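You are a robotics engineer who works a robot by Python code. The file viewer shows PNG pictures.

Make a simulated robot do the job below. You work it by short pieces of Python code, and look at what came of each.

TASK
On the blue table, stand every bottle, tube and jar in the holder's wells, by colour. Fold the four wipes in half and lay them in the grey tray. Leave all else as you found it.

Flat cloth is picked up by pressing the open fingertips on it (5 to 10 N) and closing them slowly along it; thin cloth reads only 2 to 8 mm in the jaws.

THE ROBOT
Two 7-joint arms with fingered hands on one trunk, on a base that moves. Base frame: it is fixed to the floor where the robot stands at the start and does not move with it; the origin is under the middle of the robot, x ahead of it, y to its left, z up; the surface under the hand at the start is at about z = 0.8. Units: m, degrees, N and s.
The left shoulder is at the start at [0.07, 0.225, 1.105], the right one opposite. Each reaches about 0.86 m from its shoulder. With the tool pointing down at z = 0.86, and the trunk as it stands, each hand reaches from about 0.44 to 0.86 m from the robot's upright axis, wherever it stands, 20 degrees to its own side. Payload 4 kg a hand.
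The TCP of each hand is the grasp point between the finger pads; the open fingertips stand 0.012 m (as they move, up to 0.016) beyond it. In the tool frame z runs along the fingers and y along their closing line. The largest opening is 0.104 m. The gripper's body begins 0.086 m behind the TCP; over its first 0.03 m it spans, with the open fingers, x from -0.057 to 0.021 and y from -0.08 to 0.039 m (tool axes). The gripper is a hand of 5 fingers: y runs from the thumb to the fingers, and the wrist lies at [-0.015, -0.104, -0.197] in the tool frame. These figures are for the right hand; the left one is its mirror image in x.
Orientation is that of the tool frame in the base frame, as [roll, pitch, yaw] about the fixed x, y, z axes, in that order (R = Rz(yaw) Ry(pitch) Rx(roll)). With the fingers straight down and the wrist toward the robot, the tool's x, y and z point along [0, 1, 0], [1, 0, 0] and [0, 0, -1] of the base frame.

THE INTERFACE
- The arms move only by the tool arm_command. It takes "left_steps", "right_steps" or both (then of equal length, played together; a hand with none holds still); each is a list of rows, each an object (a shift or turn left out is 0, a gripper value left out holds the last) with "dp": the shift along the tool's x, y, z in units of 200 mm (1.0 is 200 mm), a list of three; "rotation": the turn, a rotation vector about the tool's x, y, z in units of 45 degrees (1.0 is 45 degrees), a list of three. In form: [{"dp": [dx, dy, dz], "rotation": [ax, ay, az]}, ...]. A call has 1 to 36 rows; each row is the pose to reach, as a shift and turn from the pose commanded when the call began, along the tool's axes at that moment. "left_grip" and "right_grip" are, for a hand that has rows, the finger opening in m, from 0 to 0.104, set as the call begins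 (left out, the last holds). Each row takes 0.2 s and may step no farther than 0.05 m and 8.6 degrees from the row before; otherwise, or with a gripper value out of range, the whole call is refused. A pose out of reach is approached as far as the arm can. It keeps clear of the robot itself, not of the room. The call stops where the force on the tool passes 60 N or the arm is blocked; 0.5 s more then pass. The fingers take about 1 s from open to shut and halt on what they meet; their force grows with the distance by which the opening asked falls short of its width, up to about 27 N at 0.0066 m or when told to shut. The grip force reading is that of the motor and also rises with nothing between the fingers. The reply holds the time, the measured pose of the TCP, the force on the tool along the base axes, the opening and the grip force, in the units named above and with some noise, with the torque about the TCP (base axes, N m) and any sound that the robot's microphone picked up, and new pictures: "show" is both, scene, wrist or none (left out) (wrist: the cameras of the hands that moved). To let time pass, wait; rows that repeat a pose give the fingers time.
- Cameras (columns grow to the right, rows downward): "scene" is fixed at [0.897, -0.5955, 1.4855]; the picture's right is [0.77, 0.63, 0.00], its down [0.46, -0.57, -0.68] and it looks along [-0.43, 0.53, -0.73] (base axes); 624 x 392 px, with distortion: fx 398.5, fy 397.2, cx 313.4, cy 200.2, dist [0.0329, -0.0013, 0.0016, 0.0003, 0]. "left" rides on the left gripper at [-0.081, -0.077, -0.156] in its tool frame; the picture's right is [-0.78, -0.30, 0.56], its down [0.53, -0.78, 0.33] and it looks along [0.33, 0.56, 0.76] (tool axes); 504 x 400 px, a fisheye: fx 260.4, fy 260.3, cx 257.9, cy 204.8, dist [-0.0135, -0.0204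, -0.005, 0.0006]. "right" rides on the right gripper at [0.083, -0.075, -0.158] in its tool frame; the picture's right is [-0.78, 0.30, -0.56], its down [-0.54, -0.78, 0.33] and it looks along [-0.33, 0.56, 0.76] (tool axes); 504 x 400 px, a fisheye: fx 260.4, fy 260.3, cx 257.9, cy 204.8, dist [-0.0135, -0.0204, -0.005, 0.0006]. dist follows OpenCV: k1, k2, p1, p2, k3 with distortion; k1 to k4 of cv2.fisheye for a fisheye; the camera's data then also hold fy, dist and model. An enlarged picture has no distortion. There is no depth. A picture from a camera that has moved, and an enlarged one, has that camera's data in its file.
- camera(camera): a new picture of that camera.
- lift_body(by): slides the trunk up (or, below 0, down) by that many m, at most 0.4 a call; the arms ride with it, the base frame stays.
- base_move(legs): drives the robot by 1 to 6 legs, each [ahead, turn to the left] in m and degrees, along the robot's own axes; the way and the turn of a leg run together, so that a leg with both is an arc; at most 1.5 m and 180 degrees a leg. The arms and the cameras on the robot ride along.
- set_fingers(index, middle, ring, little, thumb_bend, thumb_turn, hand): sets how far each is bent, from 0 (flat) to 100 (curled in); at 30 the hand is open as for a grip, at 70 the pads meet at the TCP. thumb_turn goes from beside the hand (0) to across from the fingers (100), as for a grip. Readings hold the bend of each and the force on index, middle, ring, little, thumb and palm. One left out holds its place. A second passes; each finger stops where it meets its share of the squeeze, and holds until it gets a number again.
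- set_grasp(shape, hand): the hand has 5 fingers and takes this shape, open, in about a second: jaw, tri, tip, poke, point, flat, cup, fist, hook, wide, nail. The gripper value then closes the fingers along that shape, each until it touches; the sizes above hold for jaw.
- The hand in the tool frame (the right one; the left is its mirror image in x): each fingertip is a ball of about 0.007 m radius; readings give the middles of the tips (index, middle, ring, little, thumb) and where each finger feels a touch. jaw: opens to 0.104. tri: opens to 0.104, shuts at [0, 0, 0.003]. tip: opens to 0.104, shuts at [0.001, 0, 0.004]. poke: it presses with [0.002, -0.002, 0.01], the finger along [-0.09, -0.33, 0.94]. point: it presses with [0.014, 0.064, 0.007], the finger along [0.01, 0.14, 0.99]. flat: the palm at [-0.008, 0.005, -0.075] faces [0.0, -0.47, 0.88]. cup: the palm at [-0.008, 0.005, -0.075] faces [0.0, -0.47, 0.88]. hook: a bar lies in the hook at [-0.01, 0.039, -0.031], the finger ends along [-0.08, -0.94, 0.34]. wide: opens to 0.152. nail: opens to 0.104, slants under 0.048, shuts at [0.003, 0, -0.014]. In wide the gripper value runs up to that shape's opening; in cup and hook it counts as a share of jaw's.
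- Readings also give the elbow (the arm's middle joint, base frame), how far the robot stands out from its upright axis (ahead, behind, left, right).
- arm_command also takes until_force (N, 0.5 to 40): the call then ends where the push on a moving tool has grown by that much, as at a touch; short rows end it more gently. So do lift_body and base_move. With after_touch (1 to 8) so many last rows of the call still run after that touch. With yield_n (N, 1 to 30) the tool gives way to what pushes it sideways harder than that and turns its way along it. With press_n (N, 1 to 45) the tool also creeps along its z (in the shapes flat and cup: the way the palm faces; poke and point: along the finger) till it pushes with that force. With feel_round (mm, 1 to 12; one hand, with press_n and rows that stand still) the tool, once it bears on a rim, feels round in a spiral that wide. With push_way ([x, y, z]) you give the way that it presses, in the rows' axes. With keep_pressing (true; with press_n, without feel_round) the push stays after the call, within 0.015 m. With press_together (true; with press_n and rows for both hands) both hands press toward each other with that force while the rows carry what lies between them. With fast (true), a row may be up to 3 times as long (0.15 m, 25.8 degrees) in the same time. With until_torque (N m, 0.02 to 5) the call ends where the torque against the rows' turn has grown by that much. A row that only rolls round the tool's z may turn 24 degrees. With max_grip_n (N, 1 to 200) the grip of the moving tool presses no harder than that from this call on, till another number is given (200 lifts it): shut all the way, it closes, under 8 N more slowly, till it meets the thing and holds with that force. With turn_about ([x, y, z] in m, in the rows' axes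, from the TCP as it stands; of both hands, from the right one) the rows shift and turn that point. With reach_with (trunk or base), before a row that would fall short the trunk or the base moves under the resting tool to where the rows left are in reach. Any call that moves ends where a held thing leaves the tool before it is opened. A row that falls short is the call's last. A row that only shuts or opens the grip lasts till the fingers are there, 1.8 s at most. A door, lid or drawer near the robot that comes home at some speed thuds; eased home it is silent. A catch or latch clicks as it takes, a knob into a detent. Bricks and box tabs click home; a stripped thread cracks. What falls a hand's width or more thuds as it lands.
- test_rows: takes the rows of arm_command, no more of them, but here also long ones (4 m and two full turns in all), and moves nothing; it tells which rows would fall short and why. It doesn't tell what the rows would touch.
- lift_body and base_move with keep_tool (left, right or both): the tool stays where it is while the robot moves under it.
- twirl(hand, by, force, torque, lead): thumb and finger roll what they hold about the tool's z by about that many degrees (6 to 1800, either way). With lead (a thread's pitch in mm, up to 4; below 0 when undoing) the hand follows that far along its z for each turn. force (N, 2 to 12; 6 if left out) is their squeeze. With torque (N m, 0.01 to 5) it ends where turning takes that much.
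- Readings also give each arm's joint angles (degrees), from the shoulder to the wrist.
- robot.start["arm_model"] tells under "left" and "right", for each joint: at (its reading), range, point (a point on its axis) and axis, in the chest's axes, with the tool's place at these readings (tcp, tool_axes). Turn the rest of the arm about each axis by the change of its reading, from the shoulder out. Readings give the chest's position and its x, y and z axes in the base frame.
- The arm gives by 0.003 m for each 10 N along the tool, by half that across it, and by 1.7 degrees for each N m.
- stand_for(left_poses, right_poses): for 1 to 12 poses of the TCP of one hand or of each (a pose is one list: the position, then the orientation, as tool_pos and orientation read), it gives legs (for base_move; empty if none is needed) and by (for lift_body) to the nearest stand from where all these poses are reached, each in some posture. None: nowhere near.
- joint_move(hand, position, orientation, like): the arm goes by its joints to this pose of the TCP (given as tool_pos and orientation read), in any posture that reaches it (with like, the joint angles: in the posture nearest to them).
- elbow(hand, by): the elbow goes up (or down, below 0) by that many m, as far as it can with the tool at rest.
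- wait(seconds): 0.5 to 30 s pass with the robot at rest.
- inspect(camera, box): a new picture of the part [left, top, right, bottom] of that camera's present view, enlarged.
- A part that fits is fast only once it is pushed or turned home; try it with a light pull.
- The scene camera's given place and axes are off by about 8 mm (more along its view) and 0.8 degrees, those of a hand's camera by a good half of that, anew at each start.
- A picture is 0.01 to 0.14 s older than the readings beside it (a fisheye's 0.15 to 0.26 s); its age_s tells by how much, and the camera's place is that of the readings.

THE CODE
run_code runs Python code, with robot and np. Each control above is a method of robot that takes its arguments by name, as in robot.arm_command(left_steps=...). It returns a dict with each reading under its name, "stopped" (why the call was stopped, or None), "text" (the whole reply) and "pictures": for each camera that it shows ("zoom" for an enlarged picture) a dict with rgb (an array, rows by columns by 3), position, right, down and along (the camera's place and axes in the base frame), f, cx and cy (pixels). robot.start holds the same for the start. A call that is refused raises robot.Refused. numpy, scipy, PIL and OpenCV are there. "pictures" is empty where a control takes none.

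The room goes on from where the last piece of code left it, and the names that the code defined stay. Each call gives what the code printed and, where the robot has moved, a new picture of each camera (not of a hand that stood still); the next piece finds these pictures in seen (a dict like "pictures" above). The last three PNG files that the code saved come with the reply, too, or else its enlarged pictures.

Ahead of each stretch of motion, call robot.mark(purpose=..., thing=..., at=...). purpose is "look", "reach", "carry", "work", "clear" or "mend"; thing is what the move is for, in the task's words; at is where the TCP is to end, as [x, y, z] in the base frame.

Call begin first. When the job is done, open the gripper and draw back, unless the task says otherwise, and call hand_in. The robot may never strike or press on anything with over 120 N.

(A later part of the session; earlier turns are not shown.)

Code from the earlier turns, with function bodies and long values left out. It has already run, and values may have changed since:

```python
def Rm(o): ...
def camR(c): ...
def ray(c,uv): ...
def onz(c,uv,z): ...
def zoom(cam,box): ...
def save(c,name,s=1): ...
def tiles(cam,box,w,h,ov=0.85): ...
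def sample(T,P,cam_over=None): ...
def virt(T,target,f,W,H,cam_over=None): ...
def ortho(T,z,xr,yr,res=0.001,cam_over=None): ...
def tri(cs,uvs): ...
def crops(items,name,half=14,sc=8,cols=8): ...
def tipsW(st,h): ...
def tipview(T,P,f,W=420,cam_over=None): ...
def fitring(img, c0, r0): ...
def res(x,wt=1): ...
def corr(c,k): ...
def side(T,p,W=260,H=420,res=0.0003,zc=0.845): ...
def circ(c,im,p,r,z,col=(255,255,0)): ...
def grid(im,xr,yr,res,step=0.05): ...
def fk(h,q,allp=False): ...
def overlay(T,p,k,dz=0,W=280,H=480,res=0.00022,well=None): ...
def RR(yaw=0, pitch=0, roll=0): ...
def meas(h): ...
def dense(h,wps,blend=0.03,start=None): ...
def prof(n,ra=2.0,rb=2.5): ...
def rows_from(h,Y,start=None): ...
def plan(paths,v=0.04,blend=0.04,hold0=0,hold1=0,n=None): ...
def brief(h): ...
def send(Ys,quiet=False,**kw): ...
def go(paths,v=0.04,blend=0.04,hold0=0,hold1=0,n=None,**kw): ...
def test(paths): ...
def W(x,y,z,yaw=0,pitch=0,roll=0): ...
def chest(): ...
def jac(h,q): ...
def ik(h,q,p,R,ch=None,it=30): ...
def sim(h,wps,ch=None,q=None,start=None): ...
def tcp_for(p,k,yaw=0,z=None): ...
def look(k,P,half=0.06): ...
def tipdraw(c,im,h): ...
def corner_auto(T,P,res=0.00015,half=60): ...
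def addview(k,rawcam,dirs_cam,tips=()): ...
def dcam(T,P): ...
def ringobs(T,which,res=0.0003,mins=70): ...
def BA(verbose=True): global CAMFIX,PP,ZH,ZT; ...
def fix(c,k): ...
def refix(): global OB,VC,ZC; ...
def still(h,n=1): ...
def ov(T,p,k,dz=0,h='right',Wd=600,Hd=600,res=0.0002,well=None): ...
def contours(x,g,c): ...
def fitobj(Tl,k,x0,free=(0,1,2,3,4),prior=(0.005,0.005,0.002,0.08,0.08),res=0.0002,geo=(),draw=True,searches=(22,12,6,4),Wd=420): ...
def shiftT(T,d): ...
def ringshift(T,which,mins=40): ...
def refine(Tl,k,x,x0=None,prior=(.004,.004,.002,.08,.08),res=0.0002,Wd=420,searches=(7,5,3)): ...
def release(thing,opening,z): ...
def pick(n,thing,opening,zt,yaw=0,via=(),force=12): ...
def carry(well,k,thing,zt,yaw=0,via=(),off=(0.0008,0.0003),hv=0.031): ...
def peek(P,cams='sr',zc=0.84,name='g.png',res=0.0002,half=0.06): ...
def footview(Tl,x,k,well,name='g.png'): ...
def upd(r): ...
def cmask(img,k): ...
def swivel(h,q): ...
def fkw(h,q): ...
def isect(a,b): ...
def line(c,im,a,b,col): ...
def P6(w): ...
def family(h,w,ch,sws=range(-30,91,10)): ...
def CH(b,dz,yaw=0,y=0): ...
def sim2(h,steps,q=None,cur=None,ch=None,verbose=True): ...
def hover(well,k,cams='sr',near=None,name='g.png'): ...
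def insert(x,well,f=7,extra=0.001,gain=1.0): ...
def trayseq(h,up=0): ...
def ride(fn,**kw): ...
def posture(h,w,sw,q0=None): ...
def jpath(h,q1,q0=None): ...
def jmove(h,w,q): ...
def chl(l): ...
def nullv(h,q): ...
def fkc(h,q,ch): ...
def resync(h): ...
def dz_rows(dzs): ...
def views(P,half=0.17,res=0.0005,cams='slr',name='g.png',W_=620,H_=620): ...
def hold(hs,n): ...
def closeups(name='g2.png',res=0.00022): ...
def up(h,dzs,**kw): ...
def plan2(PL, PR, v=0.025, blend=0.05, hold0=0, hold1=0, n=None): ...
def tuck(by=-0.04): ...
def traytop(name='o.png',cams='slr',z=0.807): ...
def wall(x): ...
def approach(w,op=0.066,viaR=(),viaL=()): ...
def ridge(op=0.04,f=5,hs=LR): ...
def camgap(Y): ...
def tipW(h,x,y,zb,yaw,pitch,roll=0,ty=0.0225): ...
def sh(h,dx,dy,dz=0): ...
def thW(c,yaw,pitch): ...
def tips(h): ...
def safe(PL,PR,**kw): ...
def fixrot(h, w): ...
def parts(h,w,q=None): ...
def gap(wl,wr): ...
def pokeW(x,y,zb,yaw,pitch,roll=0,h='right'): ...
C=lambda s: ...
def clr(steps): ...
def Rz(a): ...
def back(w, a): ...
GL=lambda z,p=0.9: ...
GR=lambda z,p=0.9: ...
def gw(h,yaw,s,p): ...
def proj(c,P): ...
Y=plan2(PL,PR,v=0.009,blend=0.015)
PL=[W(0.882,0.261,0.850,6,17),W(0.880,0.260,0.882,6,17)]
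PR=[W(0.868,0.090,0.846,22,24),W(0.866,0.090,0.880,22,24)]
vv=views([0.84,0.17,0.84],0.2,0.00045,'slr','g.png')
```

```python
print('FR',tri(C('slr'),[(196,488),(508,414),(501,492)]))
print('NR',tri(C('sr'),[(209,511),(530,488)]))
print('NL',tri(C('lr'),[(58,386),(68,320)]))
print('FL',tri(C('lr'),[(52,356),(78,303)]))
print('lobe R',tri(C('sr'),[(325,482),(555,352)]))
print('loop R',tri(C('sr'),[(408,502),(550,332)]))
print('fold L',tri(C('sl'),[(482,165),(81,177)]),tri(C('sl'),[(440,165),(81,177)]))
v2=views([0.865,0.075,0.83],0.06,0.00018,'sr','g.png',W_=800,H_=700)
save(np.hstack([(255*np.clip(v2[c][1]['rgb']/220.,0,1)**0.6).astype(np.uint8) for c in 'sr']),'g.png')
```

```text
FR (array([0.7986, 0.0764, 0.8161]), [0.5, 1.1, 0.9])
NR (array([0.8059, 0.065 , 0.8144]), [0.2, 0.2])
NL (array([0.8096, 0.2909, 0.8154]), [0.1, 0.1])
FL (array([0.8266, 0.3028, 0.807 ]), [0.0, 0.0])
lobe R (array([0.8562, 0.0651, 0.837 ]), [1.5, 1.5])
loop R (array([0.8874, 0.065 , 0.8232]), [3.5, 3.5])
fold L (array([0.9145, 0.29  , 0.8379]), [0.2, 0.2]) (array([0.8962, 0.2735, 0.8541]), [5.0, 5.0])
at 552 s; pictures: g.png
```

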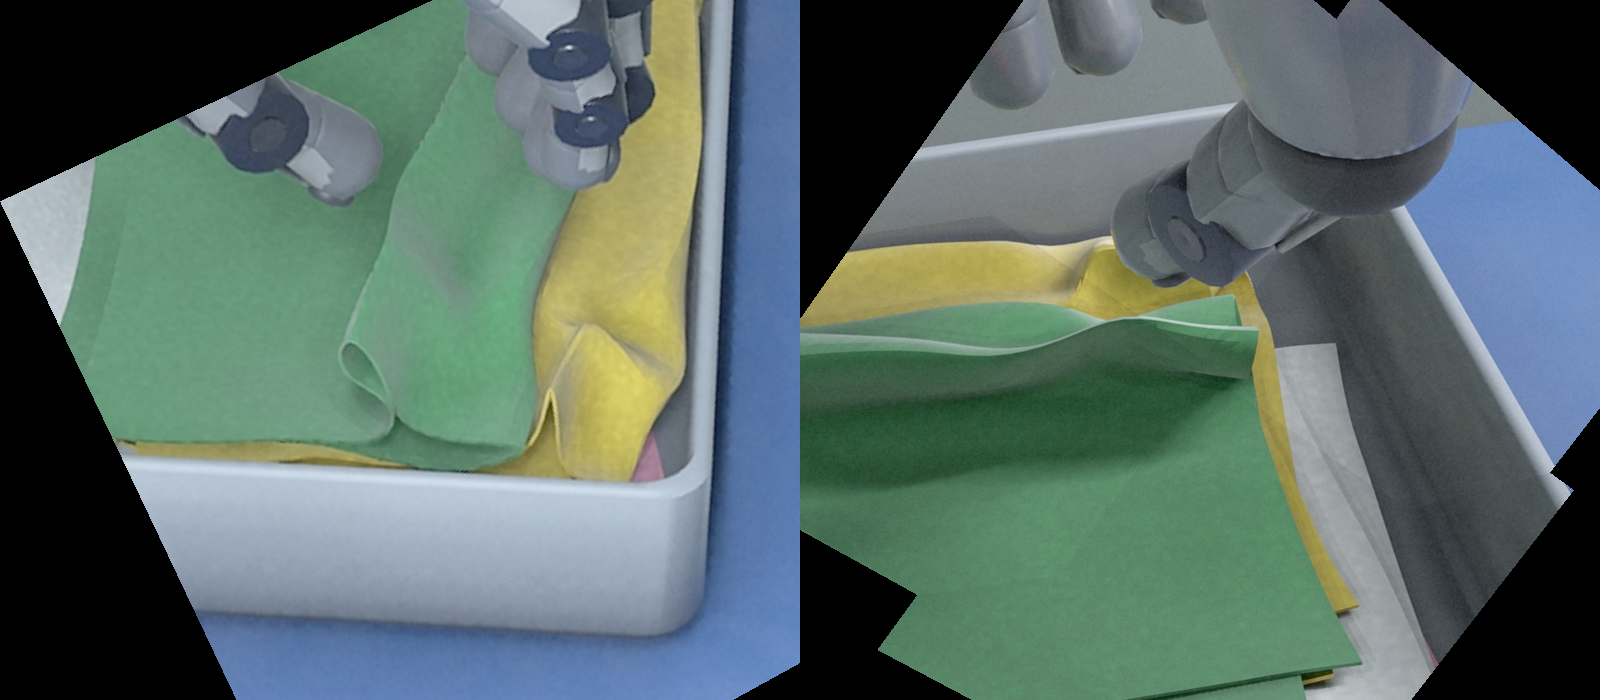

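```python
robot.mark(purpose='clear',thing='grey tray',at=[0.56,0.165,0.94])
r=send(plan2([W(0.86,0.256,0.915,6,17),W(0.81,0.25,0.94,6,15)],[W(0.848,0.086,0.915,22,24),W(0.80,0.078,0.94,22,22)],v=0.03,blend=0.04),left_grip=0.07,right_grip=0.07)
vt=views([0.84,0.17,0.83],0.2,0.00045,'slr','g1.png')
r=ride(robot.base_move,legs=[[-0.25,0]])
vv=views([0.84,0.17,0.83],0.2,0.00045,'slr','g.png')
vh=views([0.73,-0.19,0.84],0.22,0.00055,'slr','g2.png')
```

```text
left p [0.8104 0.2506 0.9394] err mm [ 0.4  0.6 -0.6] rot err [ 0.01 -0.1   0.  ] F [0.2, -0.1, 1.0] open 0.0709 gf 0.0 ff [0.0, 0.0, 0.0, 0.0, 0.0, 0.1] elbow [0.403, 0.267, 0.926]
right p [0.8004 0.0783 0.94  ] err mm [0.4 0.3 0. ] rot err [-0.11 -0.26  0.  ] F [1.9, 0.8, -0.7] open 0.069 gf 0.0 ff [0.0, 0.0, 0.0, 0.1, 0.1, 0.1] elbow [0.556, -0.296, 1.078]
  >> ["left joints allow a turn about the tool's z of: [200.0, -190.0]", "right joints allow a turn about the tool's z of: [70.0, -50.0]"]
left p [0.558  0.2518 0.9405] err mm [ 0.3  0.1 -0.1] rot err [-0.01  0.05 -0.1 ] F [0.8, -0.1, 1.2] open 0.0709 gf 0.1 ff [0.1, 0.0, 0.0, 0.0, 0.0, 0.0] elbow [0.151, 0.267, 0.926]
right p [0.5487 0.0797 0.9401] err mm [ 0.1  0.  -0.4] rot err [-0.07 -0.08  0.1 ] F [0.9, 1.4, 0.0] open 0.069 gf 0.2 ff [0.0, 0.0, 0.0, 0.1, 0.1, 0.1] elbow [0.307, -0.296, 1.078]
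stopped None chest [-0.0708 -0.0496  1.2044] [-0.0673, -0.0523, 0.3] [0.69, 0.27, 0.37, 0.31] 555.9
at 556 s; pictures: scene, right, left, g1.png, g.png, g2.png
```

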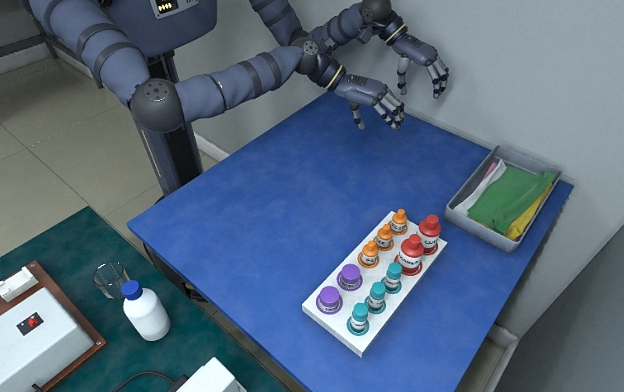

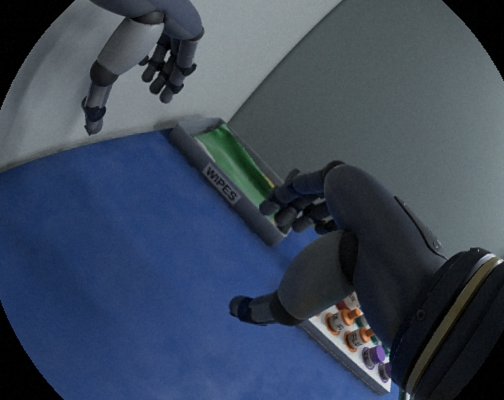

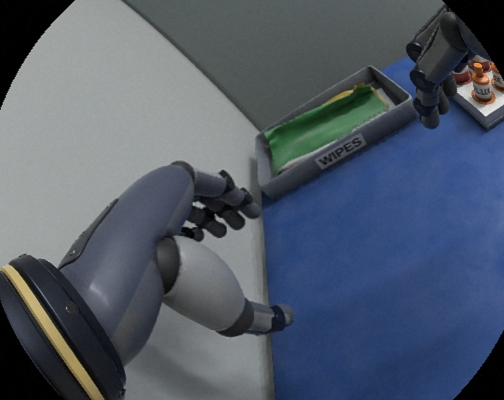

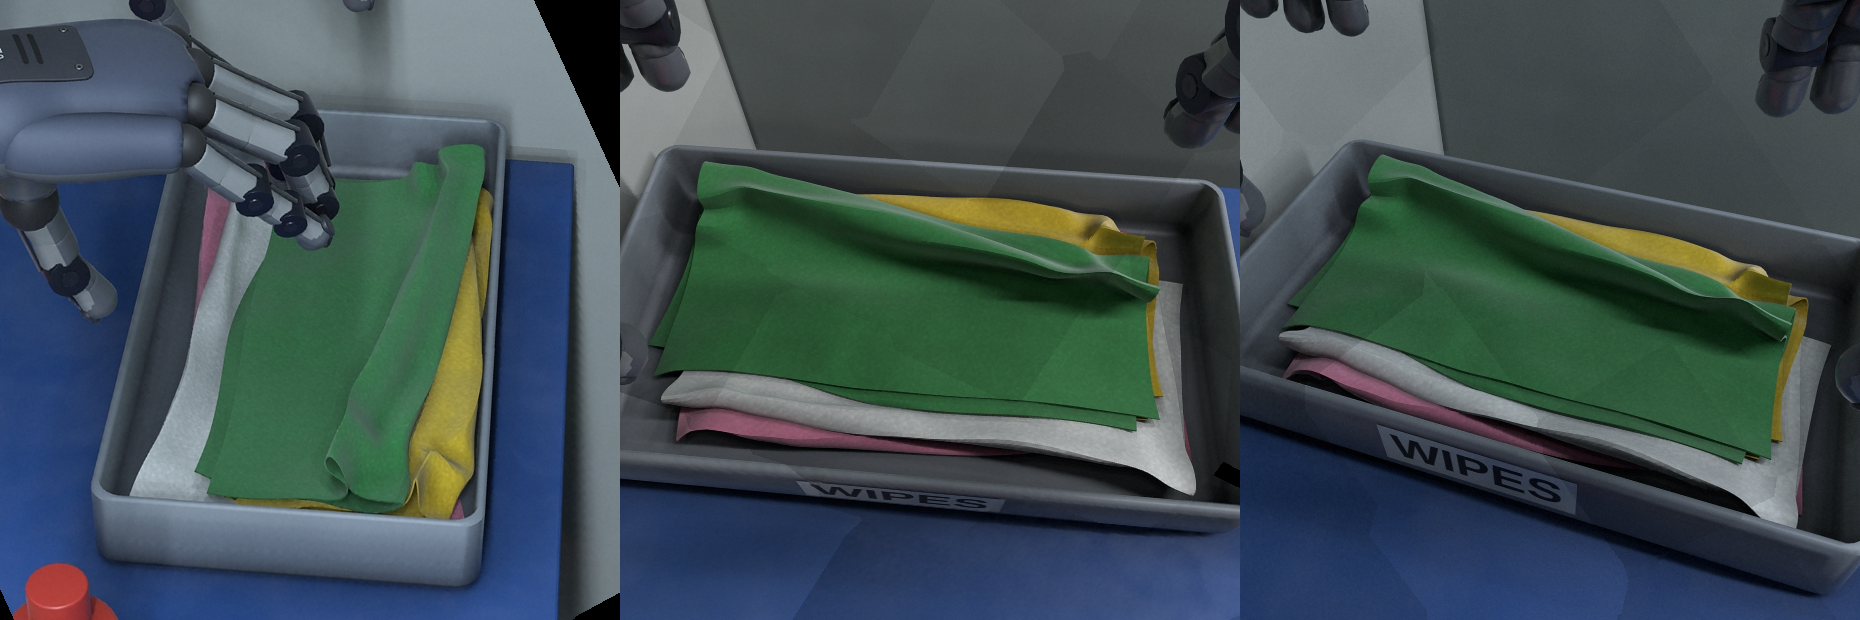

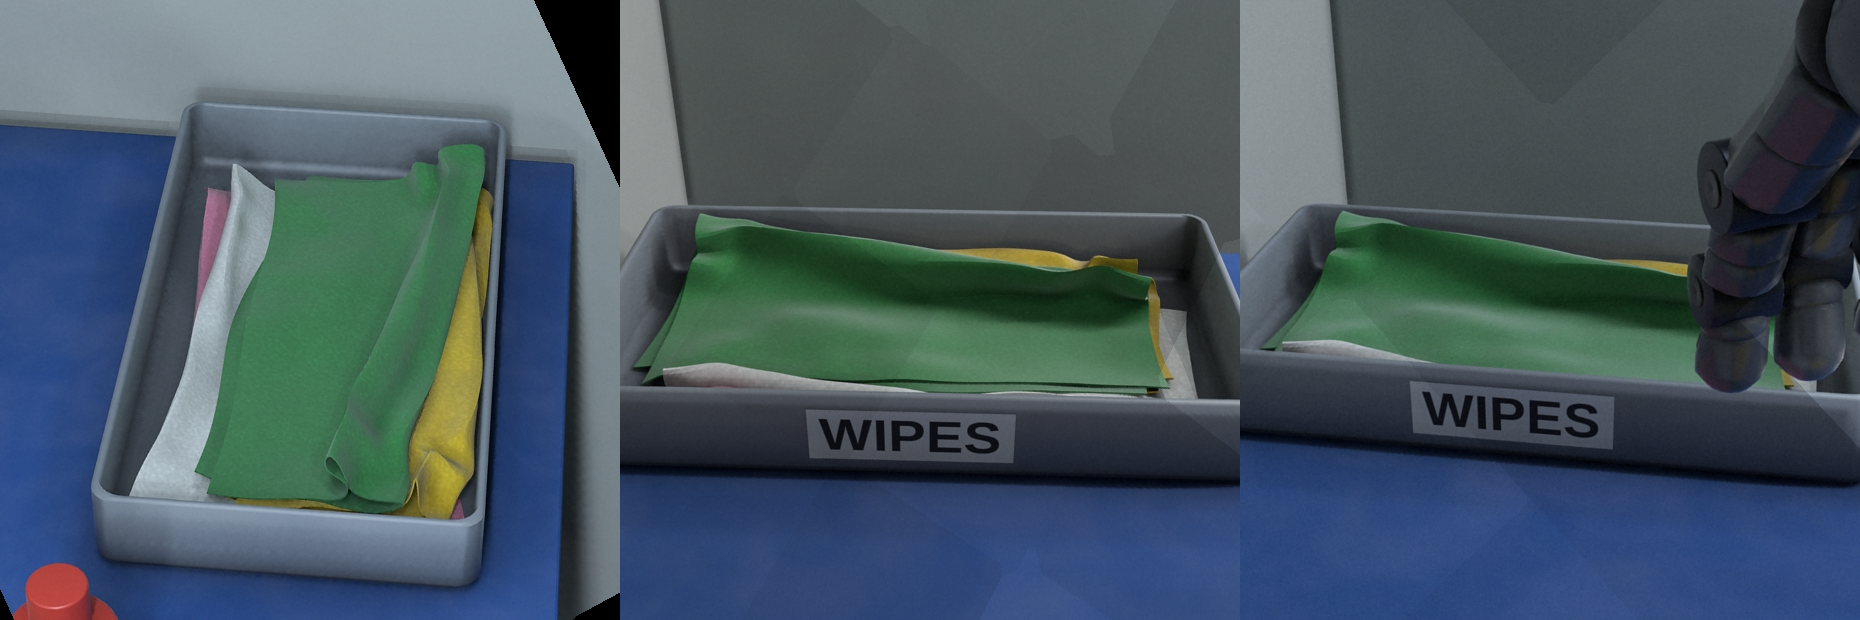

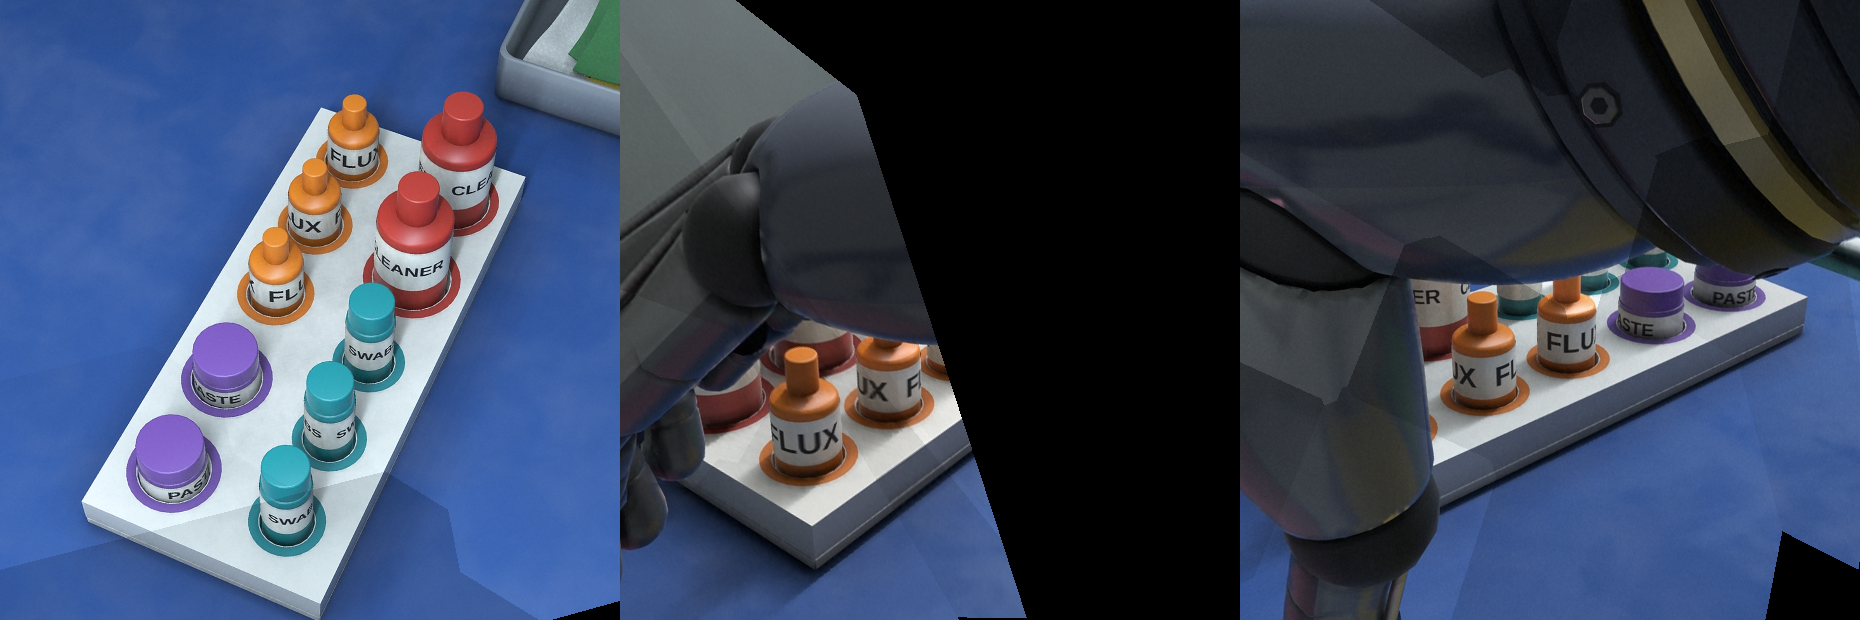

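```python
a=robot.start['pictures']['scene']['rgb']; b=robot.camera(camera='scene')['pictures']['scene']['rgb']
save(np.hstack([a,b,np.clip(np.abs(a.astype(int)-b)*3,0,255).astype(np.uint8)]),'cmp.png')
```

```text
at 556 s; pictures: cmp.png
```

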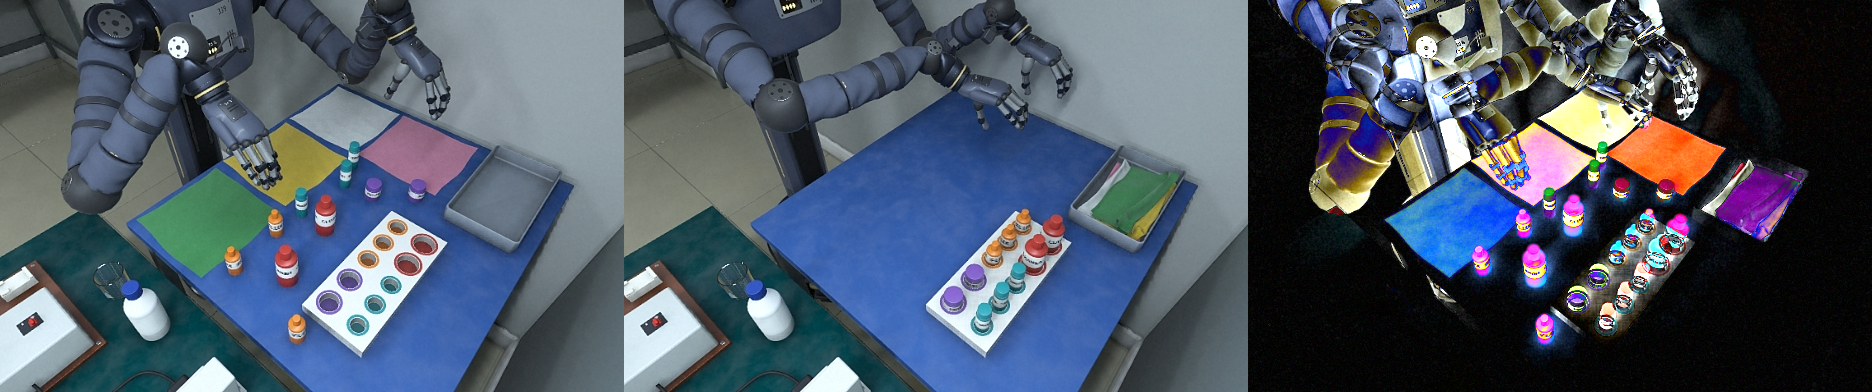

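Request:
hand_in()

```text
Handed in.
```

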